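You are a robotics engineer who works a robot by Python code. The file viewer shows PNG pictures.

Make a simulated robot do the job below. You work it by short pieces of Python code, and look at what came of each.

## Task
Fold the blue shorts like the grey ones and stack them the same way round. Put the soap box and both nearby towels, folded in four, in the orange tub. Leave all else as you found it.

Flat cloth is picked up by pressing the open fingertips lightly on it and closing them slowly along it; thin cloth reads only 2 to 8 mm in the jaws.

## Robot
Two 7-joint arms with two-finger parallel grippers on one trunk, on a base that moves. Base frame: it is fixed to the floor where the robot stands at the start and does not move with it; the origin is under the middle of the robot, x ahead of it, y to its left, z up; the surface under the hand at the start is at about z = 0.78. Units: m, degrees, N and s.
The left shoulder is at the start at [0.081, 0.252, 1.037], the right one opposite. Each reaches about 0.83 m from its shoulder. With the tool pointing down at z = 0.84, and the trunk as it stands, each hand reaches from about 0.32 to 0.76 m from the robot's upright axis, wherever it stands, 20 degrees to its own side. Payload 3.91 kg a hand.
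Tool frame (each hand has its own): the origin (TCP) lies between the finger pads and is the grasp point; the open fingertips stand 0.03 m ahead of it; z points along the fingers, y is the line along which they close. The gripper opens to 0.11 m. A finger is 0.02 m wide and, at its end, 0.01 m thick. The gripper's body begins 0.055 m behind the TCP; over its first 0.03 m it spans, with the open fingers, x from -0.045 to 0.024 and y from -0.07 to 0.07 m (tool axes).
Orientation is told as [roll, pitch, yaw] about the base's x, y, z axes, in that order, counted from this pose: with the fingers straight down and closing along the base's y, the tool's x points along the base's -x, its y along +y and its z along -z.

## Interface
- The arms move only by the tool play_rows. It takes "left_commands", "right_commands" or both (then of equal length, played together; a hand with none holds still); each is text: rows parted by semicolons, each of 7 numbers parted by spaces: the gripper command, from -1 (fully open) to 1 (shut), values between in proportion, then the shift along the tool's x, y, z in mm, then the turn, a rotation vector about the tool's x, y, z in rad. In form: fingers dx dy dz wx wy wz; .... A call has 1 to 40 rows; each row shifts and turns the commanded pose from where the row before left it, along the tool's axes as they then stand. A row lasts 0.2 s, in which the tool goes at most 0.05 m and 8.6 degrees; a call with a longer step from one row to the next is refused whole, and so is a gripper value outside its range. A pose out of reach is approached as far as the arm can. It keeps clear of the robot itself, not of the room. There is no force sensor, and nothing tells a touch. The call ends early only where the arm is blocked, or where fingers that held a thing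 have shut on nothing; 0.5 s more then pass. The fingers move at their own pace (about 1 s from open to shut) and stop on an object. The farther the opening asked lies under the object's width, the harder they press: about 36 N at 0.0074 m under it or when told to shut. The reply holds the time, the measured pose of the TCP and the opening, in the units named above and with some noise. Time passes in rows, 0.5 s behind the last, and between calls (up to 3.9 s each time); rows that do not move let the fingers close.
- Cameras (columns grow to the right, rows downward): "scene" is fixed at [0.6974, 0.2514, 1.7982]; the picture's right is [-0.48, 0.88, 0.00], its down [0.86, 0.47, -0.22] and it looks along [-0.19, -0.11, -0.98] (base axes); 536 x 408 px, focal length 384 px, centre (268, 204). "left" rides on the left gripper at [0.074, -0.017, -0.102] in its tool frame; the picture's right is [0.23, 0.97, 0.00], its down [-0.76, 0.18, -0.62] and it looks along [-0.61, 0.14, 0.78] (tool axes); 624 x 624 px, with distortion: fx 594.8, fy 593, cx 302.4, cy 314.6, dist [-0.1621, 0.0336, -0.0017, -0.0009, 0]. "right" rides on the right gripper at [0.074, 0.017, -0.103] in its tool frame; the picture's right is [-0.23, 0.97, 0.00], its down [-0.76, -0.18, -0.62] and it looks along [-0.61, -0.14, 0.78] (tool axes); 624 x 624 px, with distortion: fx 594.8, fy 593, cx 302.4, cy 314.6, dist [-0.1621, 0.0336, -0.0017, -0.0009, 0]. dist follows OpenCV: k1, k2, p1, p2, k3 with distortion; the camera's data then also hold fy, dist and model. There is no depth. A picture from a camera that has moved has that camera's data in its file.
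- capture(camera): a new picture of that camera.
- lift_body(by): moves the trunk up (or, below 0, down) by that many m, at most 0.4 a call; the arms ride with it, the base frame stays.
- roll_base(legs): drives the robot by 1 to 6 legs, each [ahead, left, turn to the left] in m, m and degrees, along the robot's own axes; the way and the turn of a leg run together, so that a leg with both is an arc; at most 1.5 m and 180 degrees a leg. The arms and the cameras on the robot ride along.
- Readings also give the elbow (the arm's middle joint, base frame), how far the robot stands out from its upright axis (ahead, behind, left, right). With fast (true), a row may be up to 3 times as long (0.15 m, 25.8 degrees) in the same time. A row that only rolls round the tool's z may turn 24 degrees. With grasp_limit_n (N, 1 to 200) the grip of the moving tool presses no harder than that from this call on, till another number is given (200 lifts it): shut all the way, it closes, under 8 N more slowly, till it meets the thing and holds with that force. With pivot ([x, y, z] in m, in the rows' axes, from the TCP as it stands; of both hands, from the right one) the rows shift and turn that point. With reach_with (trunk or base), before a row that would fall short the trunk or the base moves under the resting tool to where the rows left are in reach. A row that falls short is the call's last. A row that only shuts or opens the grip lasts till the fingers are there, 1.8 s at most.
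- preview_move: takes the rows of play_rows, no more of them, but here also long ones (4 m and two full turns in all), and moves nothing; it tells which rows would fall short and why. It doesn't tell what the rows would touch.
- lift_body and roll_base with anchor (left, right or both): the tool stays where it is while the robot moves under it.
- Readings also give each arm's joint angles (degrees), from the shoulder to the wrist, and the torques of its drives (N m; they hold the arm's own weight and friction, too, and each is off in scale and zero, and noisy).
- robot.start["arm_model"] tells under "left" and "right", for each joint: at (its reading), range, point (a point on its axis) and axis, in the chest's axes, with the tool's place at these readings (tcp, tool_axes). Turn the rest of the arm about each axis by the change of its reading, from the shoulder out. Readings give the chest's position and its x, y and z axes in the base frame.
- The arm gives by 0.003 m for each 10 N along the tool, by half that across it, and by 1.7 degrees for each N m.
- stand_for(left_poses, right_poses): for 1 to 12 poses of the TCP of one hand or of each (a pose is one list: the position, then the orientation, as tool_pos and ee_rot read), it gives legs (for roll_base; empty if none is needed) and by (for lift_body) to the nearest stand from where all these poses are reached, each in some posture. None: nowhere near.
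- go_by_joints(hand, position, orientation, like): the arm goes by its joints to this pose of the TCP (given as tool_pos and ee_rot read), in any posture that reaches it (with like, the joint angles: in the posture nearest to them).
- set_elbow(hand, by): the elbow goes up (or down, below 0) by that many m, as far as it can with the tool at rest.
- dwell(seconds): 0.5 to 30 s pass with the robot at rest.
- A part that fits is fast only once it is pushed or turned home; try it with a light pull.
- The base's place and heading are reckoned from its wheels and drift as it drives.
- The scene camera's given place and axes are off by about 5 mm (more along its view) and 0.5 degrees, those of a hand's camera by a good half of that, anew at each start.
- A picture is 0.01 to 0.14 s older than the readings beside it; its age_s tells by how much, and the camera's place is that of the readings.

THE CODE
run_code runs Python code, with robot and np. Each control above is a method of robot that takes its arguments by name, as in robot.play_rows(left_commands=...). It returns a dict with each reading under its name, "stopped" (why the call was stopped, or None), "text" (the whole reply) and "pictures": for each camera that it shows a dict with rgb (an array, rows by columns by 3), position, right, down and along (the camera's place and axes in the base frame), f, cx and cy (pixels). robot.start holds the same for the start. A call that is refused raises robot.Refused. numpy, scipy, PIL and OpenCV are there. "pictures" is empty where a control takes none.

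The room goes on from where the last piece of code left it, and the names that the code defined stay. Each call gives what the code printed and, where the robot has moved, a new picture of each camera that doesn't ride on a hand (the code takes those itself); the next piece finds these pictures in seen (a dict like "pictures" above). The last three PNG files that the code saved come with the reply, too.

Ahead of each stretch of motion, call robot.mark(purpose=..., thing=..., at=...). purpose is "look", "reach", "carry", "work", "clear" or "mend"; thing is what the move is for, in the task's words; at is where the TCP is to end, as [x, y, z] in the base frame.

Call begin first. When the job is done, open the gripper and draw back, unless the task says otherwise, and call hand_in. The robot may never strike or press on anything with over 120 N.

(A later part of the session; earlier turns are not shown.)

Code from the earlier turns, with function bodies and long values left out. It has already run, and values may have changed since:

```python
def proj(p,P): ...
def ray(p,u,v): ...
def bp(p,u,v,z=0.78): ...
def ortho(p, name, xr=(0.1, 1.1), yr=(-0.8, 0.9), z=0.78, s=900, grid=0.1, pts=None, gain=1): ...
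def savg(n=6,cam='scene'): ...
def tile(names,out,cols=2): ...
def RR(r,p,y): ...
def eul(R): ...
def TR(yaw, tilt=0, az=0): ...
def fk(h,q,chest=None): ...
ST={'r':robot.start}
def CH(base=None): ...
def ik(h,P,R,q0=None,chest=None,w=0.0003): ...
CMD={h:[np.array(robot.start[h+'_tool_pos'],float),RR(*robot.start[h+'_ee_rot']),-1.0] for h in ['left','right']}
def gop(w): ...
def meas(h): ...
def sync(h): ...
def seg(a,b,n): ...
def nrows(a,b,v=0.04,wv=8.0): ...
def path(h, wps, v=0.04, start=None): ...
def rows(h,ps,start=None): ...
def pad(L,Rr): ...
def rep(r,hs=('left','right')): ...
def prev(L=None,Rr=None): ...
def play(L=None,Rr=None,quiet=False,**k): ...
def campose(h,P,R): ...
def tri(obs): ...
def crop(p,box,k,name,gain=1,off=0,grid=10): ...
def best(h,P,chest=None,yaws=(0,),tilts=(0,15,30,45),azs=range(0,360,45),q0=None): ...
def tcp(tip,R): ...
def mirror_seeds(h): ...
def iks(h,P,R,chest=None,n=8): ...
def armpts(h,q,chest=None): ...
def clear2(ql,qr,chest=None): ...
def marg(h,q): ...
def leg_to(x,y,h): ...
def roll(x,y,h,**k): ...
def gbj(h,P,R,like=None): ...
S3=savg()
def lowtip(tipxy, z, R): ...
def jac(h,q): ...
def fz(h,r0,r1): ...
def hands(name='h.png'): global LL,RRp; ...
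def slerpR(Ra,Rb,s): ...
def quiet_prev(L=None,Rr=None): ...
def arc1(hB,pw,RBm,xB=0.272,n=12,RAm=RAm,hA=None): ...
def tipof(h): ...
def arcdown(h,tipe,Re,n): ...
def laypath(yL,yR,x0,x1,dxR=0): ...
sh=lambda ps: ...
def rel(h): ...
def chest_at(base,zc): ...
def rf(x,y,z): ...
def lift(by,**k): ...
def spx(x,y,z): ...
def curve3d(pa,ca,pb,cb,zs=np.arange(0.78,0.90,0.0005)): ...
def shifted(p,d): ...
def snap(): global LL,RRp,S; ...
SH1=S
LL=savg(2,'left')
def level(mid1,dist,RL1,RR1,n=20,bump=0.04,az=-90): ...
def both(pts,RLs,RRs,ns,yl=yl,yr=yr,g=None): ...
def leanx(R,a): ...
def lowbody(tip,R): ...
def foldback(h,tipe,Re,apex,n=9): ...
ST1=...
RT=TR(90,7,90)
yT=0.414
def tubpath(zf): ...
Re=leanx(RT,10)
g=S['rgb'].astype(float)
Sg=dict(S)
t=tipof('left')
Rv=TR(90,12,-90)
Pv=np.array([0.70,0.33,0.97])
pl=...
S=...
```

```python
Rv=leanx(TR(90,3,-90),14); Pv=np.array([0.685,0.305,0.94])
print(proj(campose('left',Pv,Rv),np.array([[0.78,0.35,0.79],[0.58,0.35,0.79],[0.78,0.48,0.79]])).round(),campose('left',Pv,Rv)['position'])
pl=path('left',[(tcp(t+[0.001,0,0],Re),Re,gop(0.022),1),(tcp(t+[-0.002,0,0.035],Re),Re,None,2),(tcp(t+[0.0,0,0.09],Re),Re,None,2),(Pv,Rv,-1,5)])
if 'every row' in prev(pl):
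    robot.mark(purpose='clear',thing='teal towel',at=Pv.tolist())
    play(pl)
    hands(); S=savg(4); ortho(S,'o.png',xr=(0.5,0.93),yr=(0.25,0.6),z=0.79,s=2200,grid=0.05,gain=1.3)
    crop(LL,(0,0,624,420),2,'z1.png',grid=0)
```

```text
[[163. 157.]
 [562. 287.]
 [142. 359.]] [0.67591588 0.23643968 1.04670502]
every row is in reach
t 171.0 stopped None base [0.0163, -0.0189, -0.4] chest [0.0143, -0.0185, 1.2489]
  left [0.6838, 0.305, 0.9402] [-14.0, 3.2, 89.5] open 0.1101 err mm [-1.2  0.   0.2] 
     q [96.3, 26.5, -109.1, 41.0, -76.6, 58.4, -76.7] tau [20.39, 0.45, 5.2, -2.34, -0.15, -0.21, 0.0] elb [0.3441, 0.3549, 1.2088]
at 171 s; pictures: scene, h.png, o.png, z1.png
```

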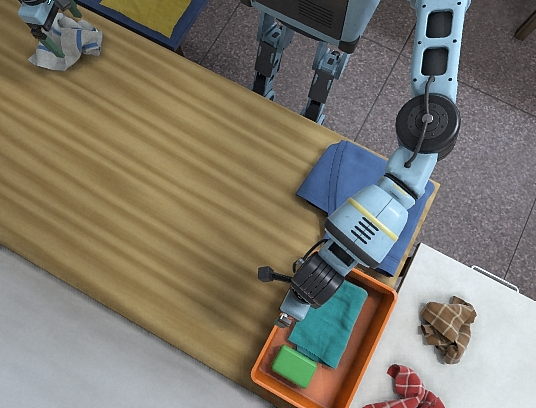

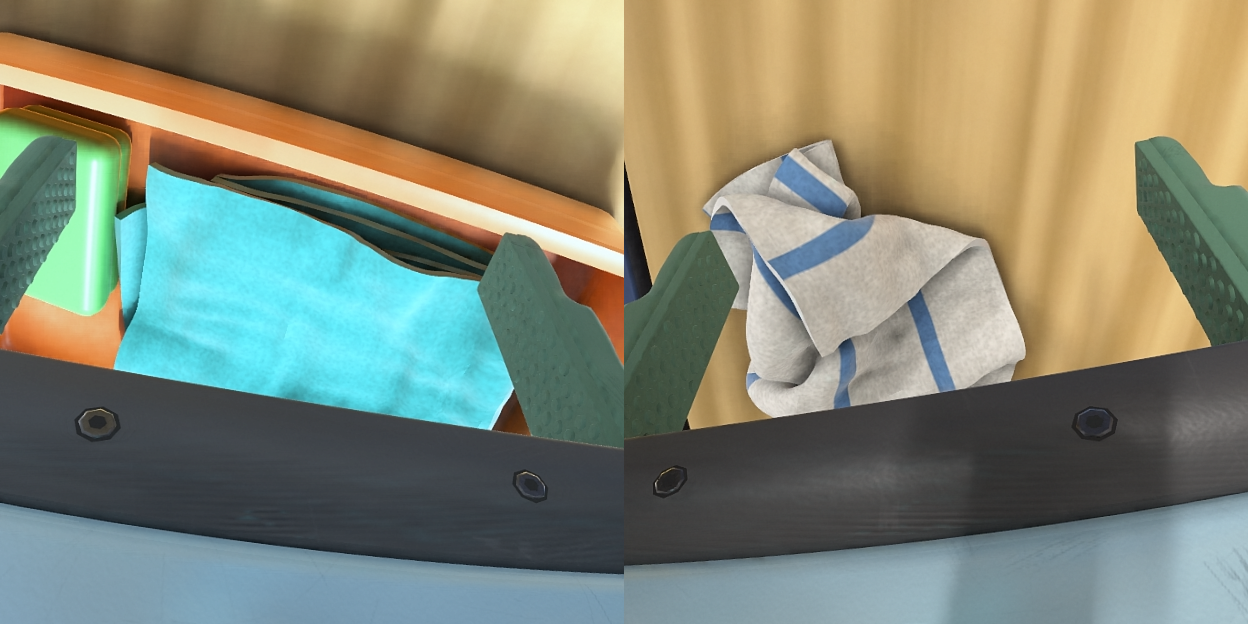

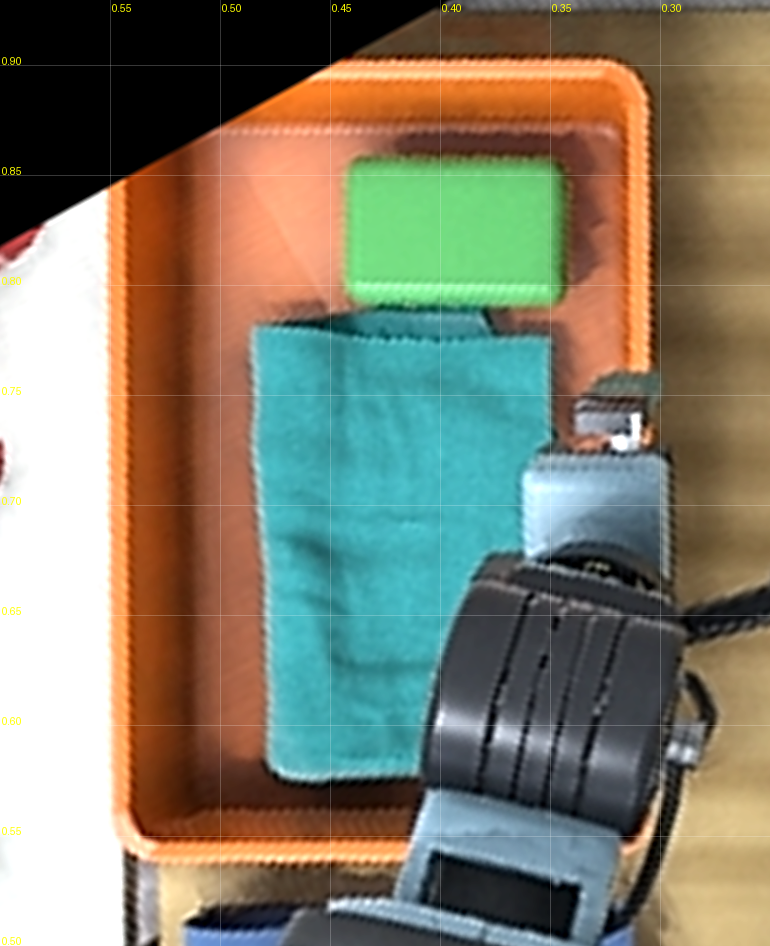

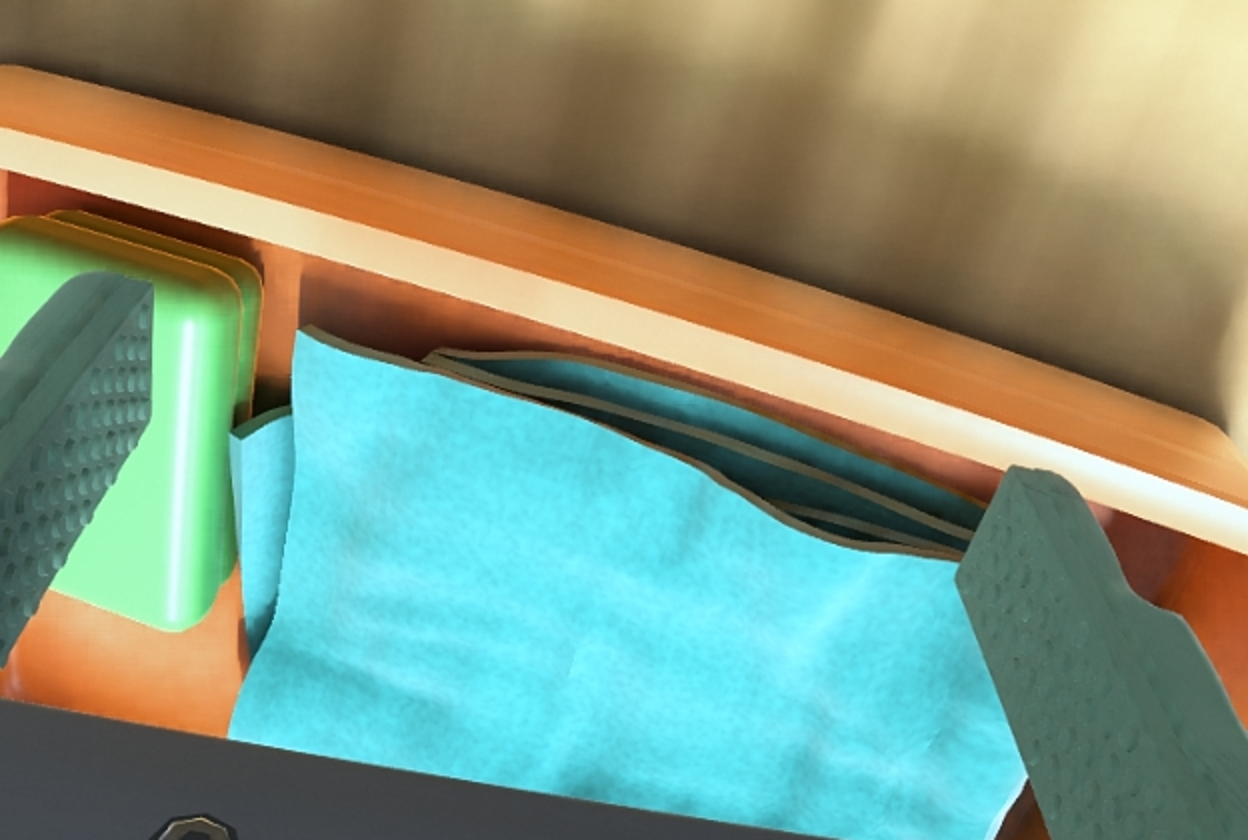

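```python
print('L1',tri([(LL,149,165),(S,287.5,339)]),'L2',tri([(LL,116,217),(S,296,350)]),'L4',bp(LL,218,175,0.787).round(3))
RS2=savg(4,'right')
crop(RS2,(60,120,420,430),4,'z1.png',grid=20)
crop(SH1,(20,5,115,80),12,'z2.png',grid=5)
crop(S3,(20,5,115,80),12,'z3.png',grid=5)
Sclean=ST1
```

```text
L1 (array([0.7756, 0.3473, 0.8139]), [0.0009, 0.0009]) L2 (array([0.788 , 0.3767, 0.8166]), [0.0011, 0.0011]) L4 [0.752 0.353 0.787]
at 171 s; pictures: z1.png, z2.png, z3.png
```

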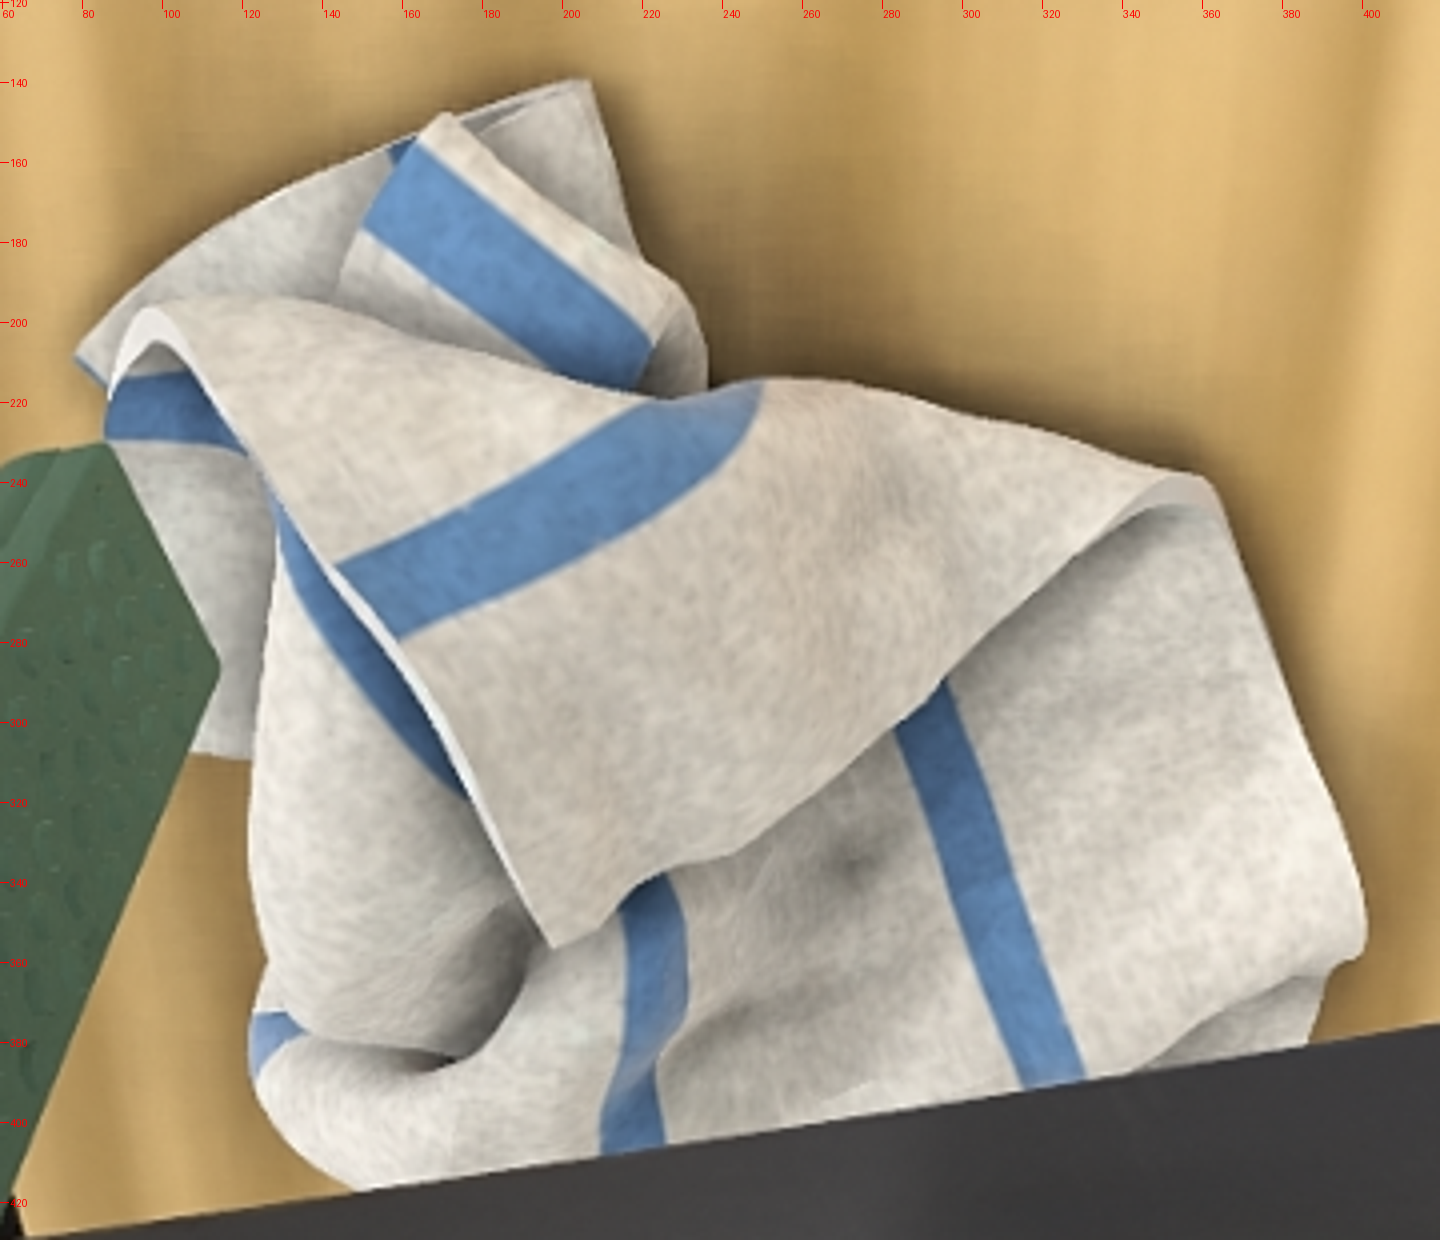

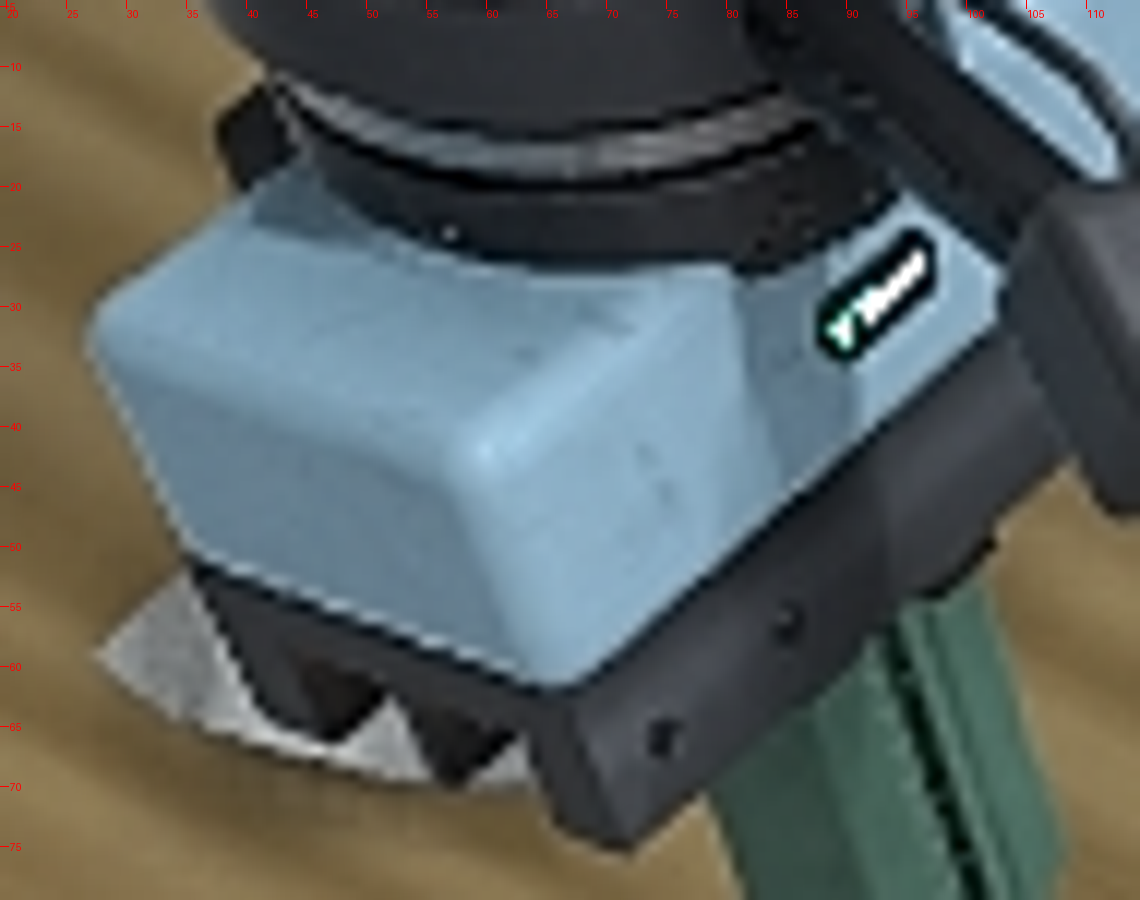

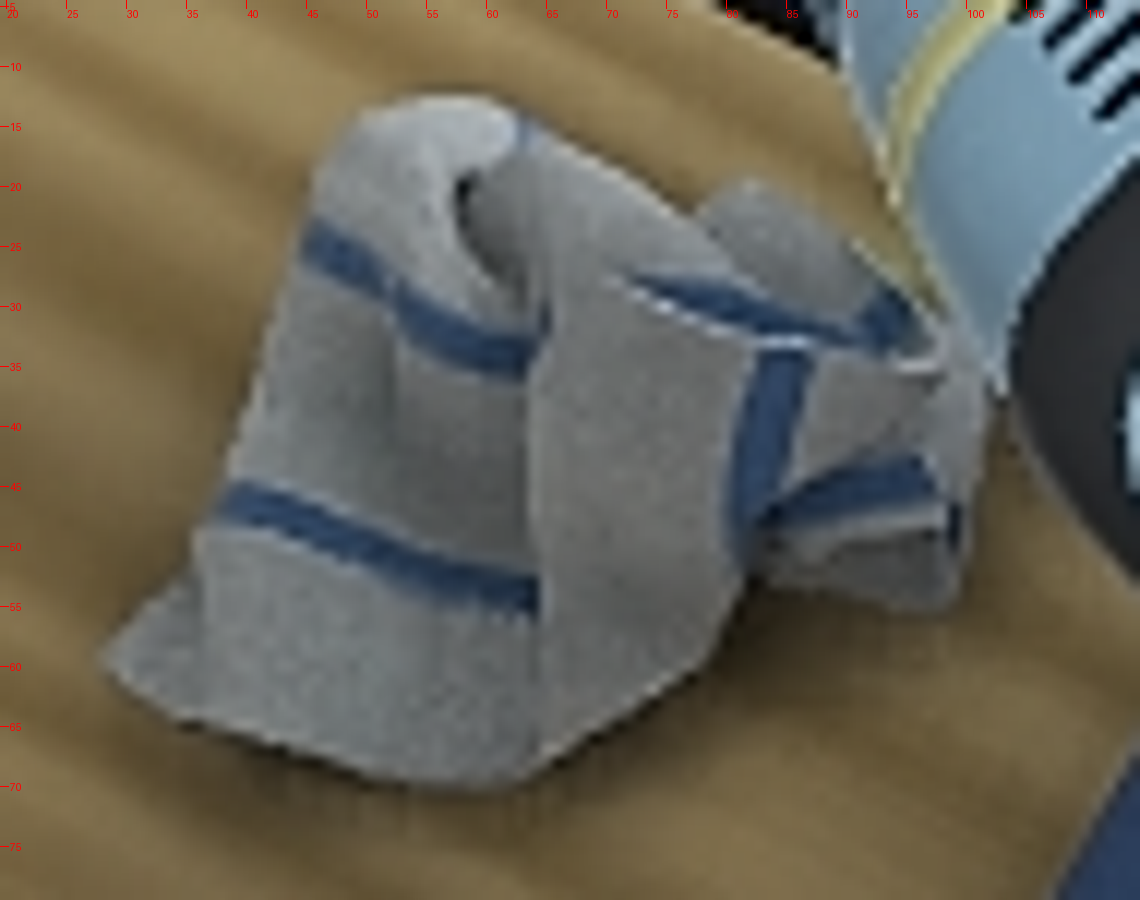

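```python
crop(LL,(100,140,520,320),3,'z2.png',grid=20,gain=1.2); LTub=LL
print(bp(S3,28,59,0.785).round(3),bp(S3,36,52,0.79).round(3),bp(S3,40,66,0.79).round(3))
RB=TR(-5,3,0)
pr=path('right',[(tcp([0.42,-0.675,0.865],RB),RB,gop(0.036),11)])
RLv=TR(90,80,-90)
pl=path('left',[(np.array([0.60,0.22,1.02]),TR(90,35,-90),gop(0.08),5),(np.array([0.54,0.14,1.03]),RLv,gop(0.05),6)])
if 'every row' in prev(pl,pr):
    robot.mark(purpose='reach',thing='striped towel',at=pr[-1][0].tolist())
    play(pl,pr); hands(); RS3=RRp
    ortho(RS3,'o2.png',xr=(0.38,0.51),yr=(-0.74,-0.61),z=0.787,s=6000,grid=0.01)
```

```text
[ 0.452 -0.692  0.785] [ 0.423 -0.68   0.79 ] [ 0.455 -0.642  0.79 ]
every row is in reach
t 173.8 stopped None base [0.0164, -0.019, -0.4] chest [0.0135, -0.0188, 1.2501]
  left [0.539, 0.1402, 1.0308] [0.4, 80.0, 90.5] open 0.0499 err mm [-1.   0.2  0.8] 
     q [72.1, 45.2, -74.8, 75.0, -23.4, 59.7, -96.5] tau [15.03, 2.92, 7.72, 0.48, 0.76, 0.34, -0.03] elb [0.262, 0.4481, 1.1298]
  right [0.4197, -0.6756, 0.8954] [0.5, -3.0, -5.1] open 0.0355 err mm [ 1.3 -0.6  0.4] 
     q [70.5, 74.6, -79.4, 63.2, 92.5, -66.7, -7.9] tau [9.65, 9.51, 7.96, -1.15, -0.05, 0.06, 0.01] elb [0.1351, -0.5838, 1.1911]
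at 174 s; pictures: scene, z2.png, h.png, o2.png
```

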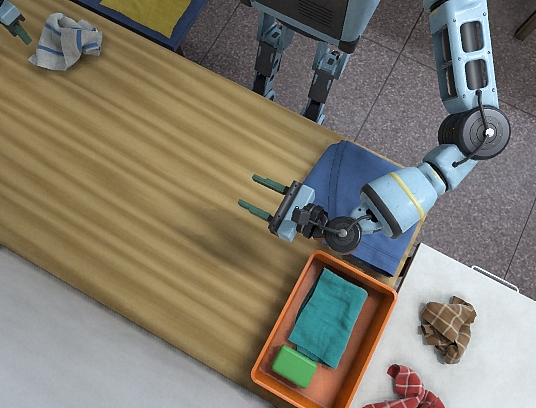

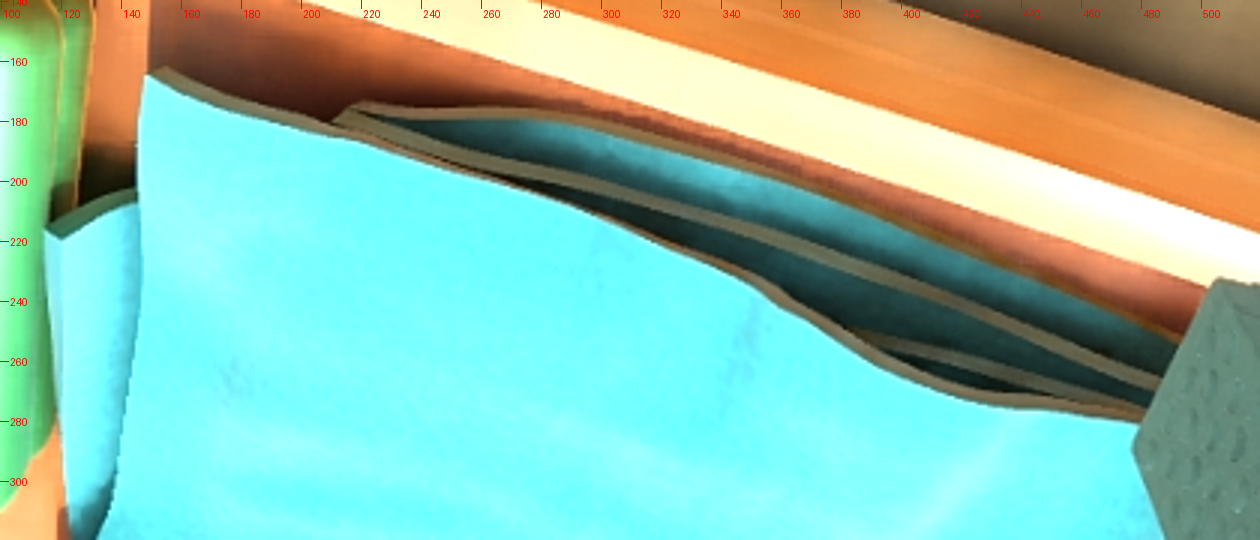

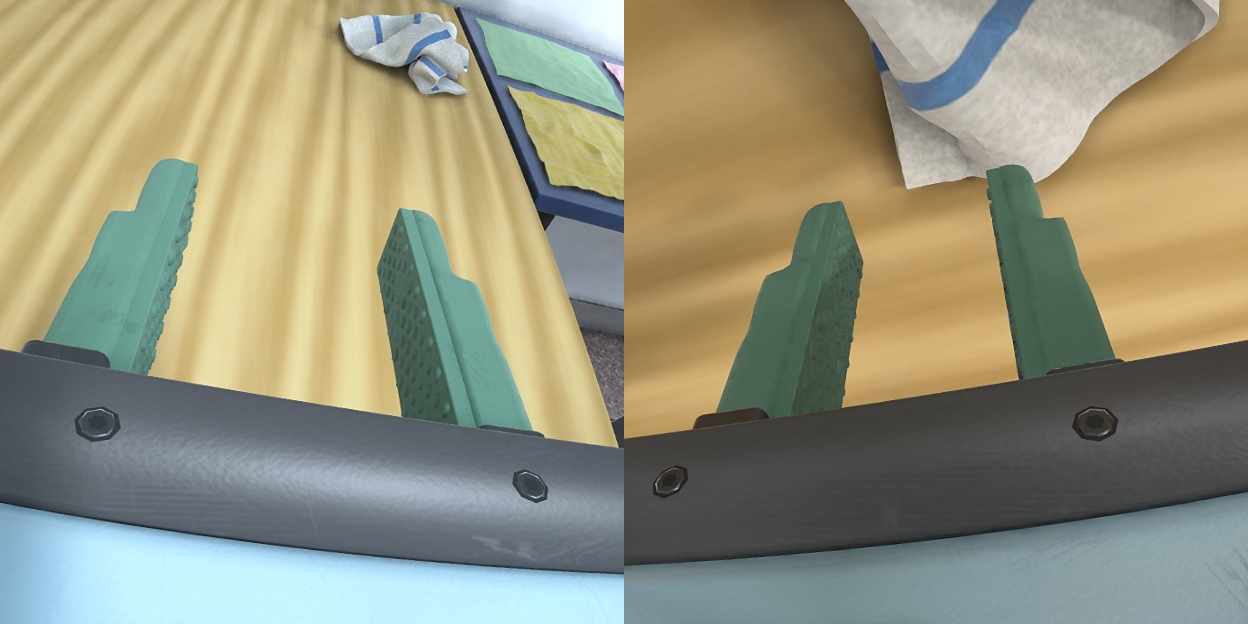

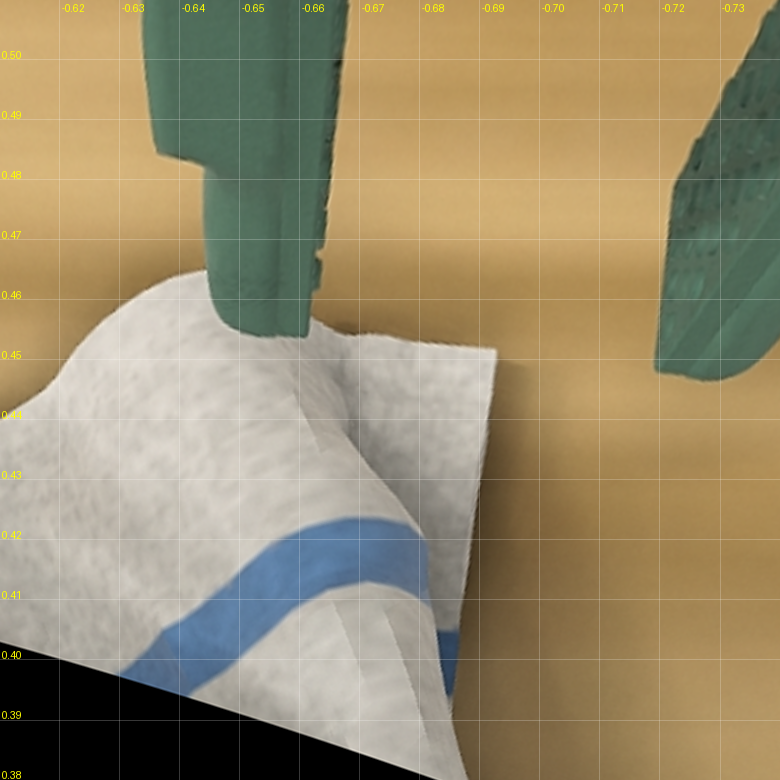

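```python
RB=TR(6,7,96); tB=np.array([0.439,-0.6835,0.7835])
pr=path('right',[(tcp(tB+[0.002,-0.005,0.022],RB),RB,gop(0.027),3),(tcp(tB,RB),RB,None,2)])
if 'every row' in prev(None,pr):
    robot.mark(purpose='reach',thing='striped towel',at=pr[-1][0].tolist())
    play(None,pr); hands()
```

```text
right hand would fall short: row 5 (row 5: the arm is stretched; short by 0.011 m and 0.0 degrees; the last pose is in reach with the trunk moved by -0.1 m; with reach_with the robot looks for a place from which the rows are in reach)
at 174 s; pictures: scene
```

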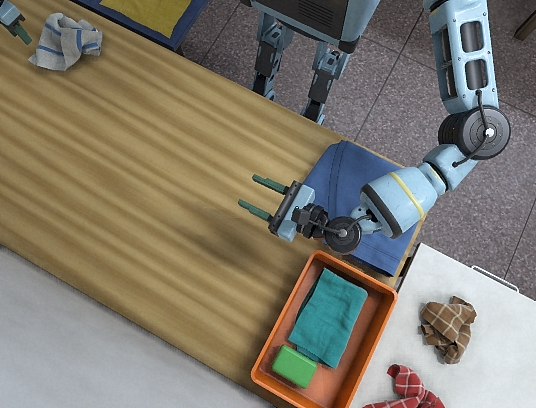

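```python
RB=TR(6,8,25); tB=np.array([0.439,-0.6835,0.7845])
pr=path('right',[(tcp(tB+[0.0,-0.004,0.022],RB),RB,gop(0.027),3),(tcp(tB,RB),RB,None,2)])
if 'every row' in prev(None,pr):
    robot.mark(purpose='reach',thing='striped towel',at=pr[-1][0].tolist())
    play(None,pr); hands()
```

```text
every row is in reach
t 175.3 stopped None base [0.0164, -0.019, -0.4] chest [0.0136, -0.0188, 1.2501]
  right [0.4362, -0.686, 0.8142] [2.9, -7.7, 5.7] open 0.0266 err mm [ 1.  -0.7 -0. ] 
     q [61.7, 62.4, -75.3, 40.7, 102.2, -58.4, -35.0] tau [10.94, 11.39, 6.0, -1.61, 0.01, 0.1, 0.01] elb [0.175, -0.5529, 1.1381]
at 175 s; pictures: scene, h.png
```

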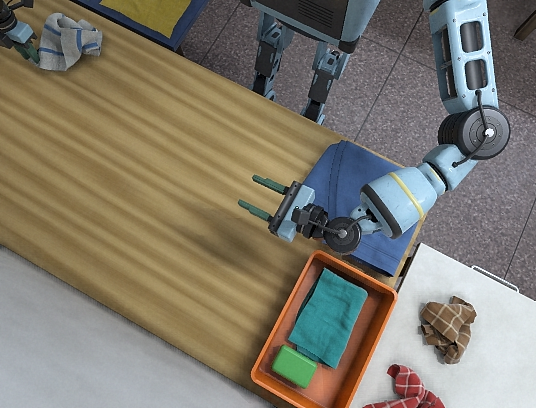

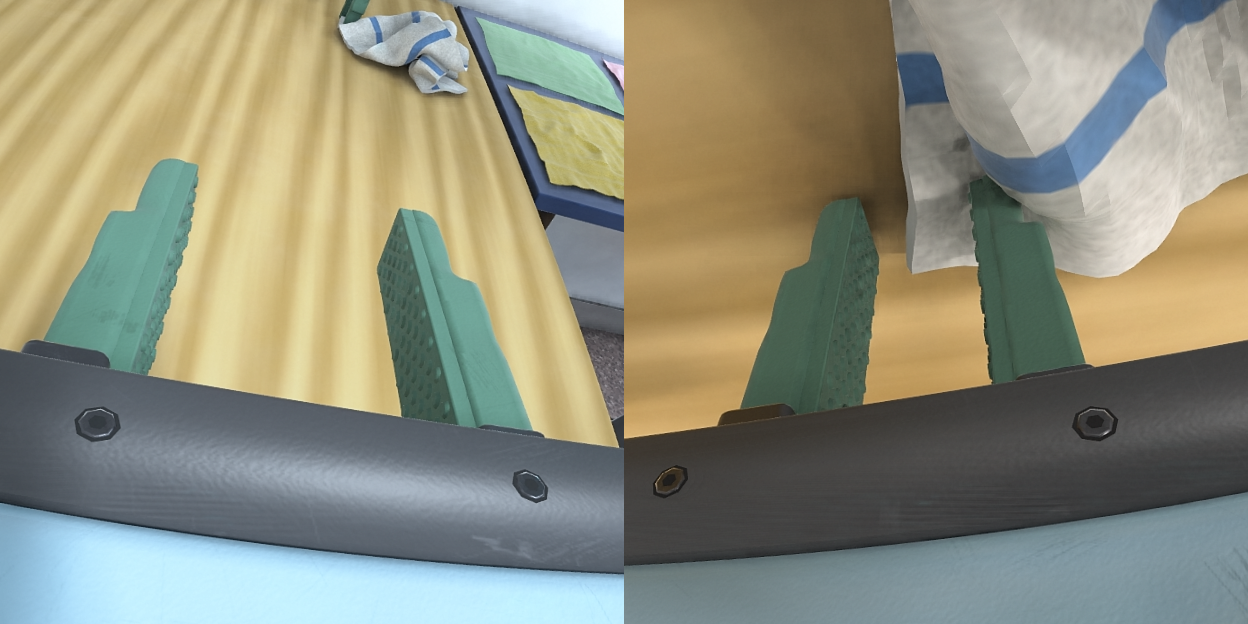

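```python
robot.mark(purpose='reach',thing='striped towel',at=tcp(tB,RB).tolist())
r=play(None,path('right',[(tcp(tB+[0,0.002,-0.0035],RB),RB,None,1)]))
err=np.array(r['right_tool_pos'])[2]-CMD['right'][0][2]
dz=-0.0035-max(0,0.0016-err)
play(None,path('right',[(tcp(tB+[0,0.006,dz],RB),RB,gop(0.02),1),(tcp(tB+[0,0.008,dz-0.0005],RB),RB,1.0,3)])); hands()
```

```text
t 175.8 stopped None base [0.0164, -0.019, -0.4] chest [0.0133, -0.0186, 1.2501]
  right [0.4362, -0.6849, 0.8129] [2.8, -7.8, 5.7] open 0.0266 err mm [ 1.  -1.6  2.2] 
     q [61.5, 62.2, -75.3, 40.7, 102.1, -58.2, -34.8] tau [9.79, 9.37, 5.95, -1.8, 0.21, -0.11, -0.08] elb [0.1761, -0.552, 1.1369]
t 181.8 stopped None base [0.0164, -0.019, -0.4] chest [0.0133, -0.0185, 1.2501]
  right [0.4367, -0.6787, 0.8132] [2.5, -7.9, 6.1] open 0.0026 err mm [ 1.5 -1.4  3. ] 
     q [61.2, 63.4, -75.5, 44.0, 101.1, -57.3, -32.7] tau [9.37, 10.34, 5.66, -1.19, 0.08, -0.06, -0.02] elb [0.1711, -0.556, 1.14]
at 182 s; pictures: scene, h.png
```

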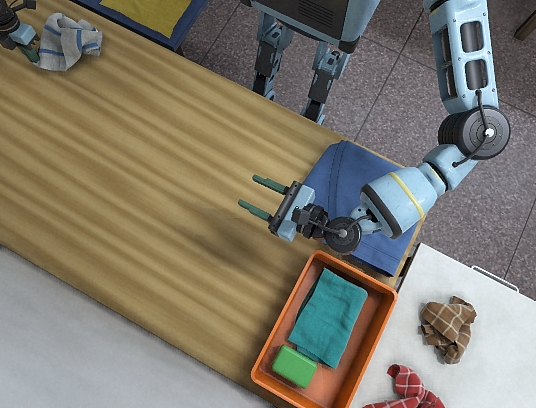

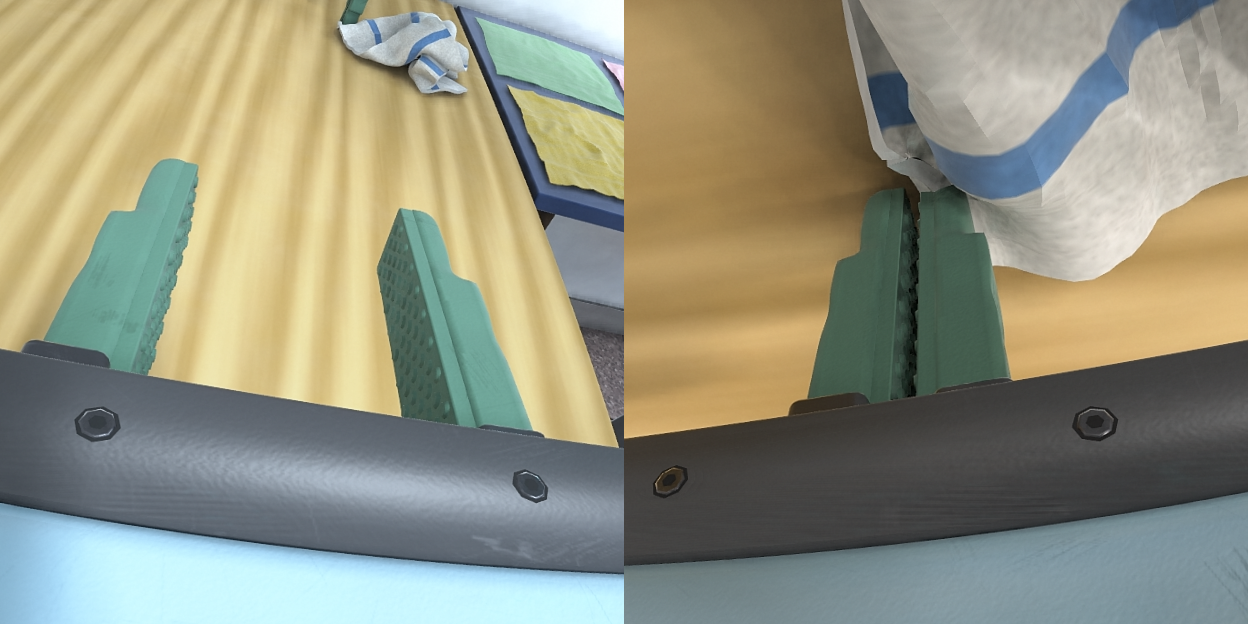

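```python
robot.mark(purpose='carry',thing='striped towel',at=[0.56,-0.12,1.30])
play(None,path('right',[(tcp([0.435,-0.665,0.85],RB),RB,None,3)])); hands()
crop(RRp,(180,40,420,280),4,'z1.png',grid=0)
```

```text
t 182.9 stopped None base [0.0163, -0.019, -0.4] chest [0.0142, -0.0186, 1.2491]
  right [0.4327, -0.6675, 0.8806] [2.5, -7.8, 6.1] open 0.0026 err mm [ 1.5 -0.7  0.9] 
     q [68.9, 73.5, -79.5, 61.3, 97.9, -61.3, -22.5] tau [9.87, 9.04, 8.38, -1.71, 0.2, -0.01, -0.09] elb [0.1383, -0.5821, 1.184]
at 183 s; pictures: scene, h.png, z1.png
```

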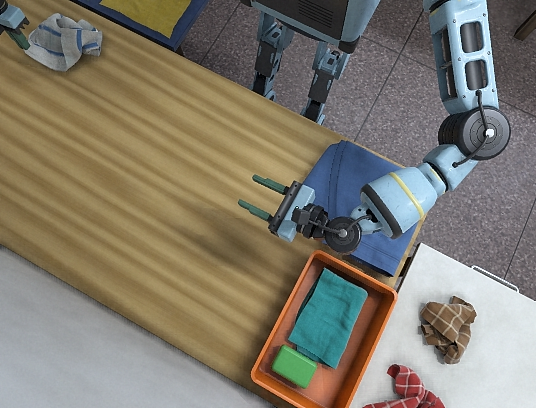

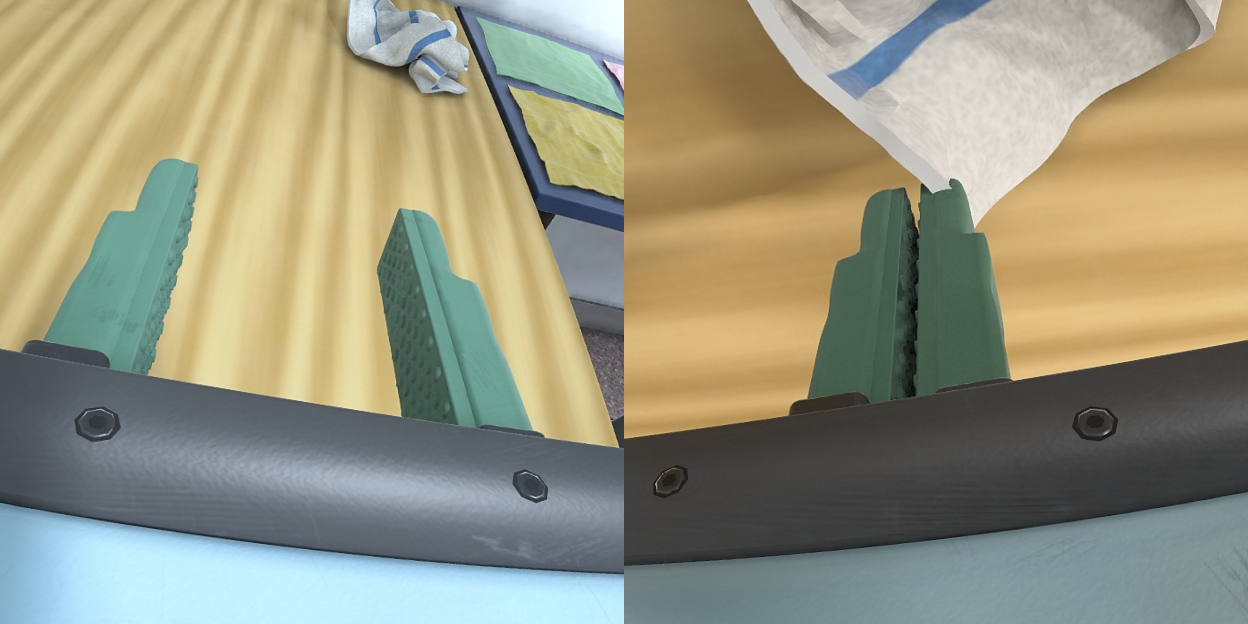

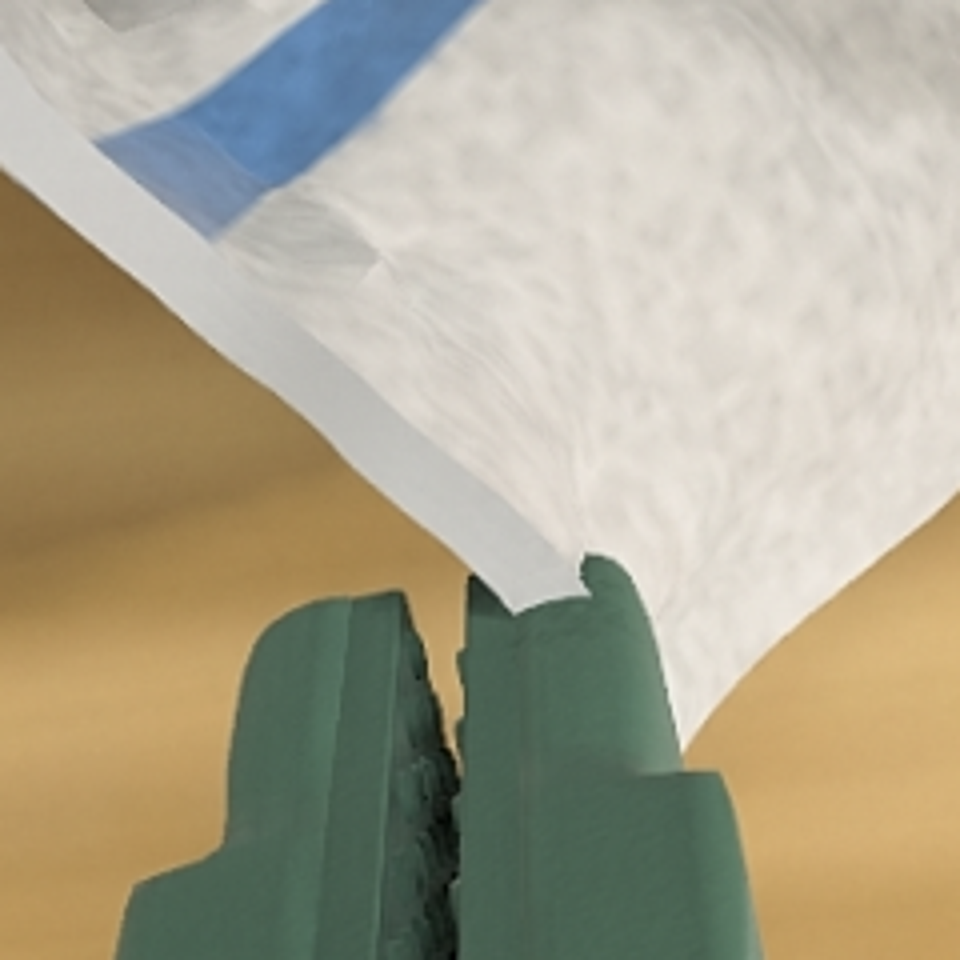

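```python
from scipy.interpolate import CubicSpline
def smooth(h,tips,R1,n,g=None):
    P=np.array([tipof(h)]+[np.array(t,float) for t in tips]); d=np.r_[0,np.cumsum(np.linalg.norm(np.diff(P,axis=0),axis=1))]
    cs=CubicSpline(d/d[-1],P,bc_type='natural'); o=[]
    for k in range(1,n+1):
        x=k/n; s=0.35*x+0.65*(0.5-0.5*np.cos(np.pi*x)); R=slerpR(CMD[h][1],R1,s)
        o.append((tcp(cs(s),R),R,CMD[h][2] if g is None else CMD[h][2]+(g-CMD[h][2])*s))
    return o
Rh=TR(0,20,60)
pr=smooth('right',[[0.46,-0.58,1.02],[0.52,-0.38,1.22],[0.555,-0.13,1.285]],Rh,26)
if 'every row' in prev(None,pr):
    play(None,pr); r=robot.dwell(seconds=2); ST['r']=r
    snap(); crop(S,(40,40,280,260),4,'z1.png',gain=1.1)
```

```text
every row is in reach
t 188.7 stopped None base [0.0163, -0.019, -0.4] chest [0.0141, -0.0188, 1.2493]
  right [0.5497, -0.1394, 1.3147] [17.5, -10.0, -1.1] open 0.0026 err mm [-0.2 -0.5  1.5] 
     q [114.4, 24.3, -65.6, 73.5, 96.7, -101.9, 53.3] tau [17.57, -0.11, 8.79, -0.85, 0.12, 0.35, -0.06] elb [0.3359, -0.3839, 1.3291]
at 191 s; pictures: scene, h.png, z1.png
```

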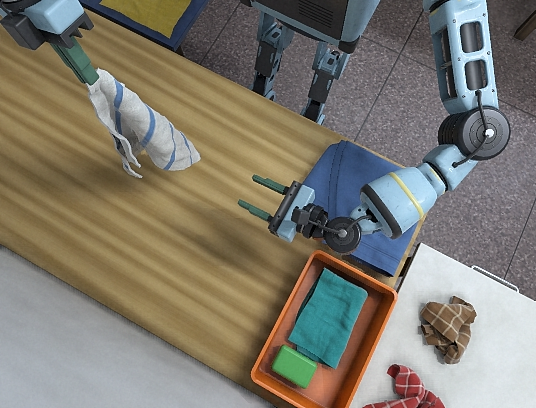

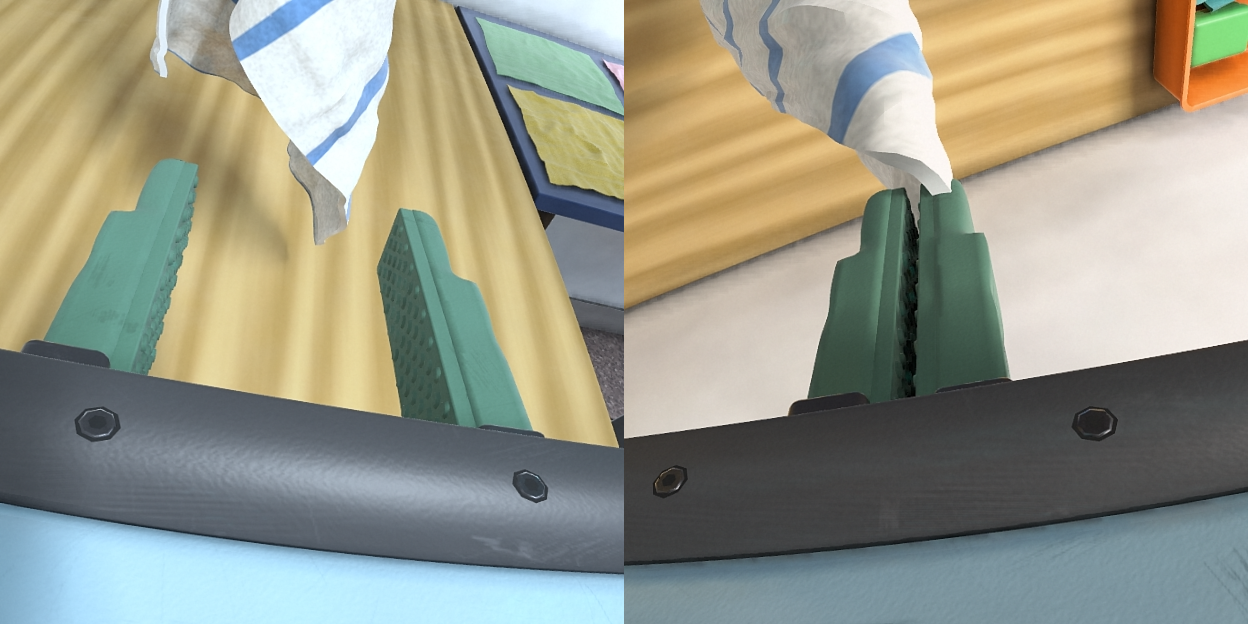

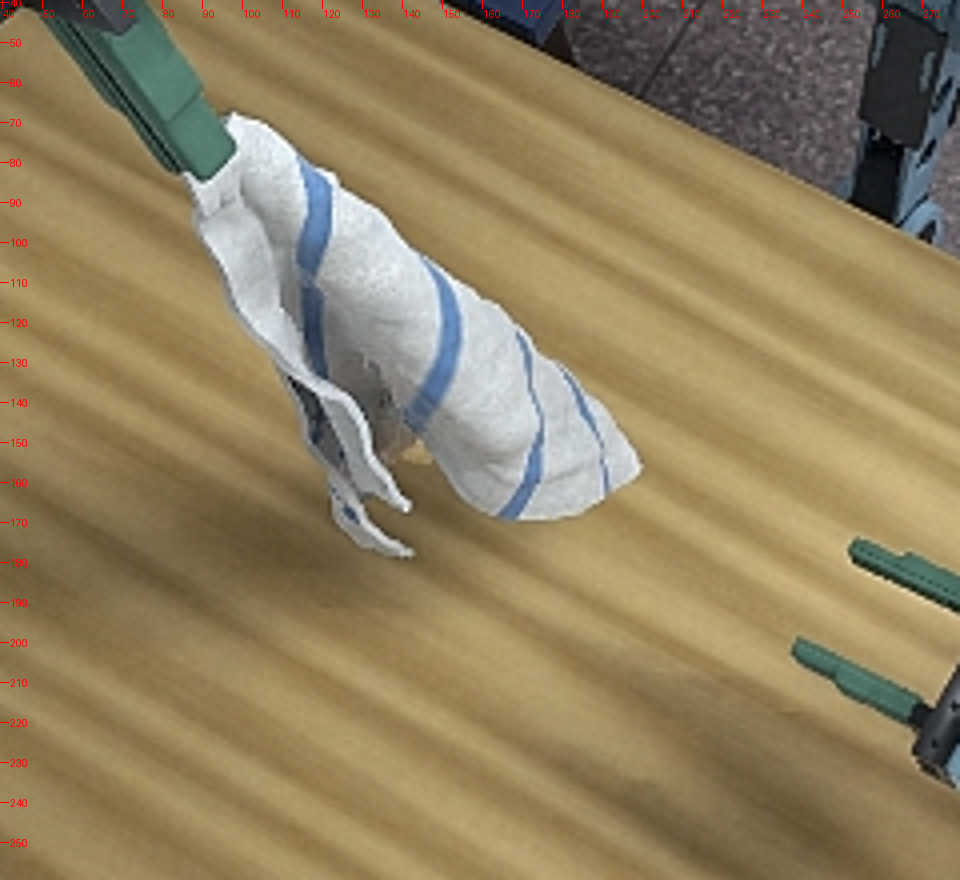

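```python
S=savg(4); LL=savg(3,'left'); LH2=LL; SH2=S
crop(LL,(130,0,420,260),4,'z1.png',grid=20); crop(S,(80,60,215,190),8,'z2.png',gain=1.1,grid=10)
Sx=shifted(S,[0,-0.003,0])
for nm,s in [('a',(141.5,166.5)),('b',(142.5,178)),('c',(199.5,156))]:
    print(nm,[ (z,proj(LL,bp(Sx,*s,z)).round().tolist()) for z in (0.82,0.86,0.90,0.94,0.98,1.02,1.06)])
```

```text
a [(0.82, [225.0, 159.0]), (0.86, [222.0, 130.0]), (0.9, [219.0, 95.0]), (0.94, [216.0, 53.0]), (0.98, [212.0, 3.0]), (1.02, [208.0, -59.0]), (1.06, [202.0, -135.0])]
b [(0.82, [191.0, 166.0]), (0.86, [187.0, 136.0]), (0.9, [183.0, 100.0]), (0.94, [177.0, 57.0]), (0.98, [171.0, 5.0]), (1.02, [163.0, -59.0]), (1.06, [154.0, -138.0])]
c [(0.82, [336.0, 280.0]), (0.86, [339.0, 251.0]), (0.9, [342.0, 216.0]), (0.94, [346.0, 172.0]), (0.98, [351.0, 118.0]), (1.02, [357.0, 48.0]), (1.06, [365.0, -43.0])]
at 194 s; pictures: z1.png, z2.png
```

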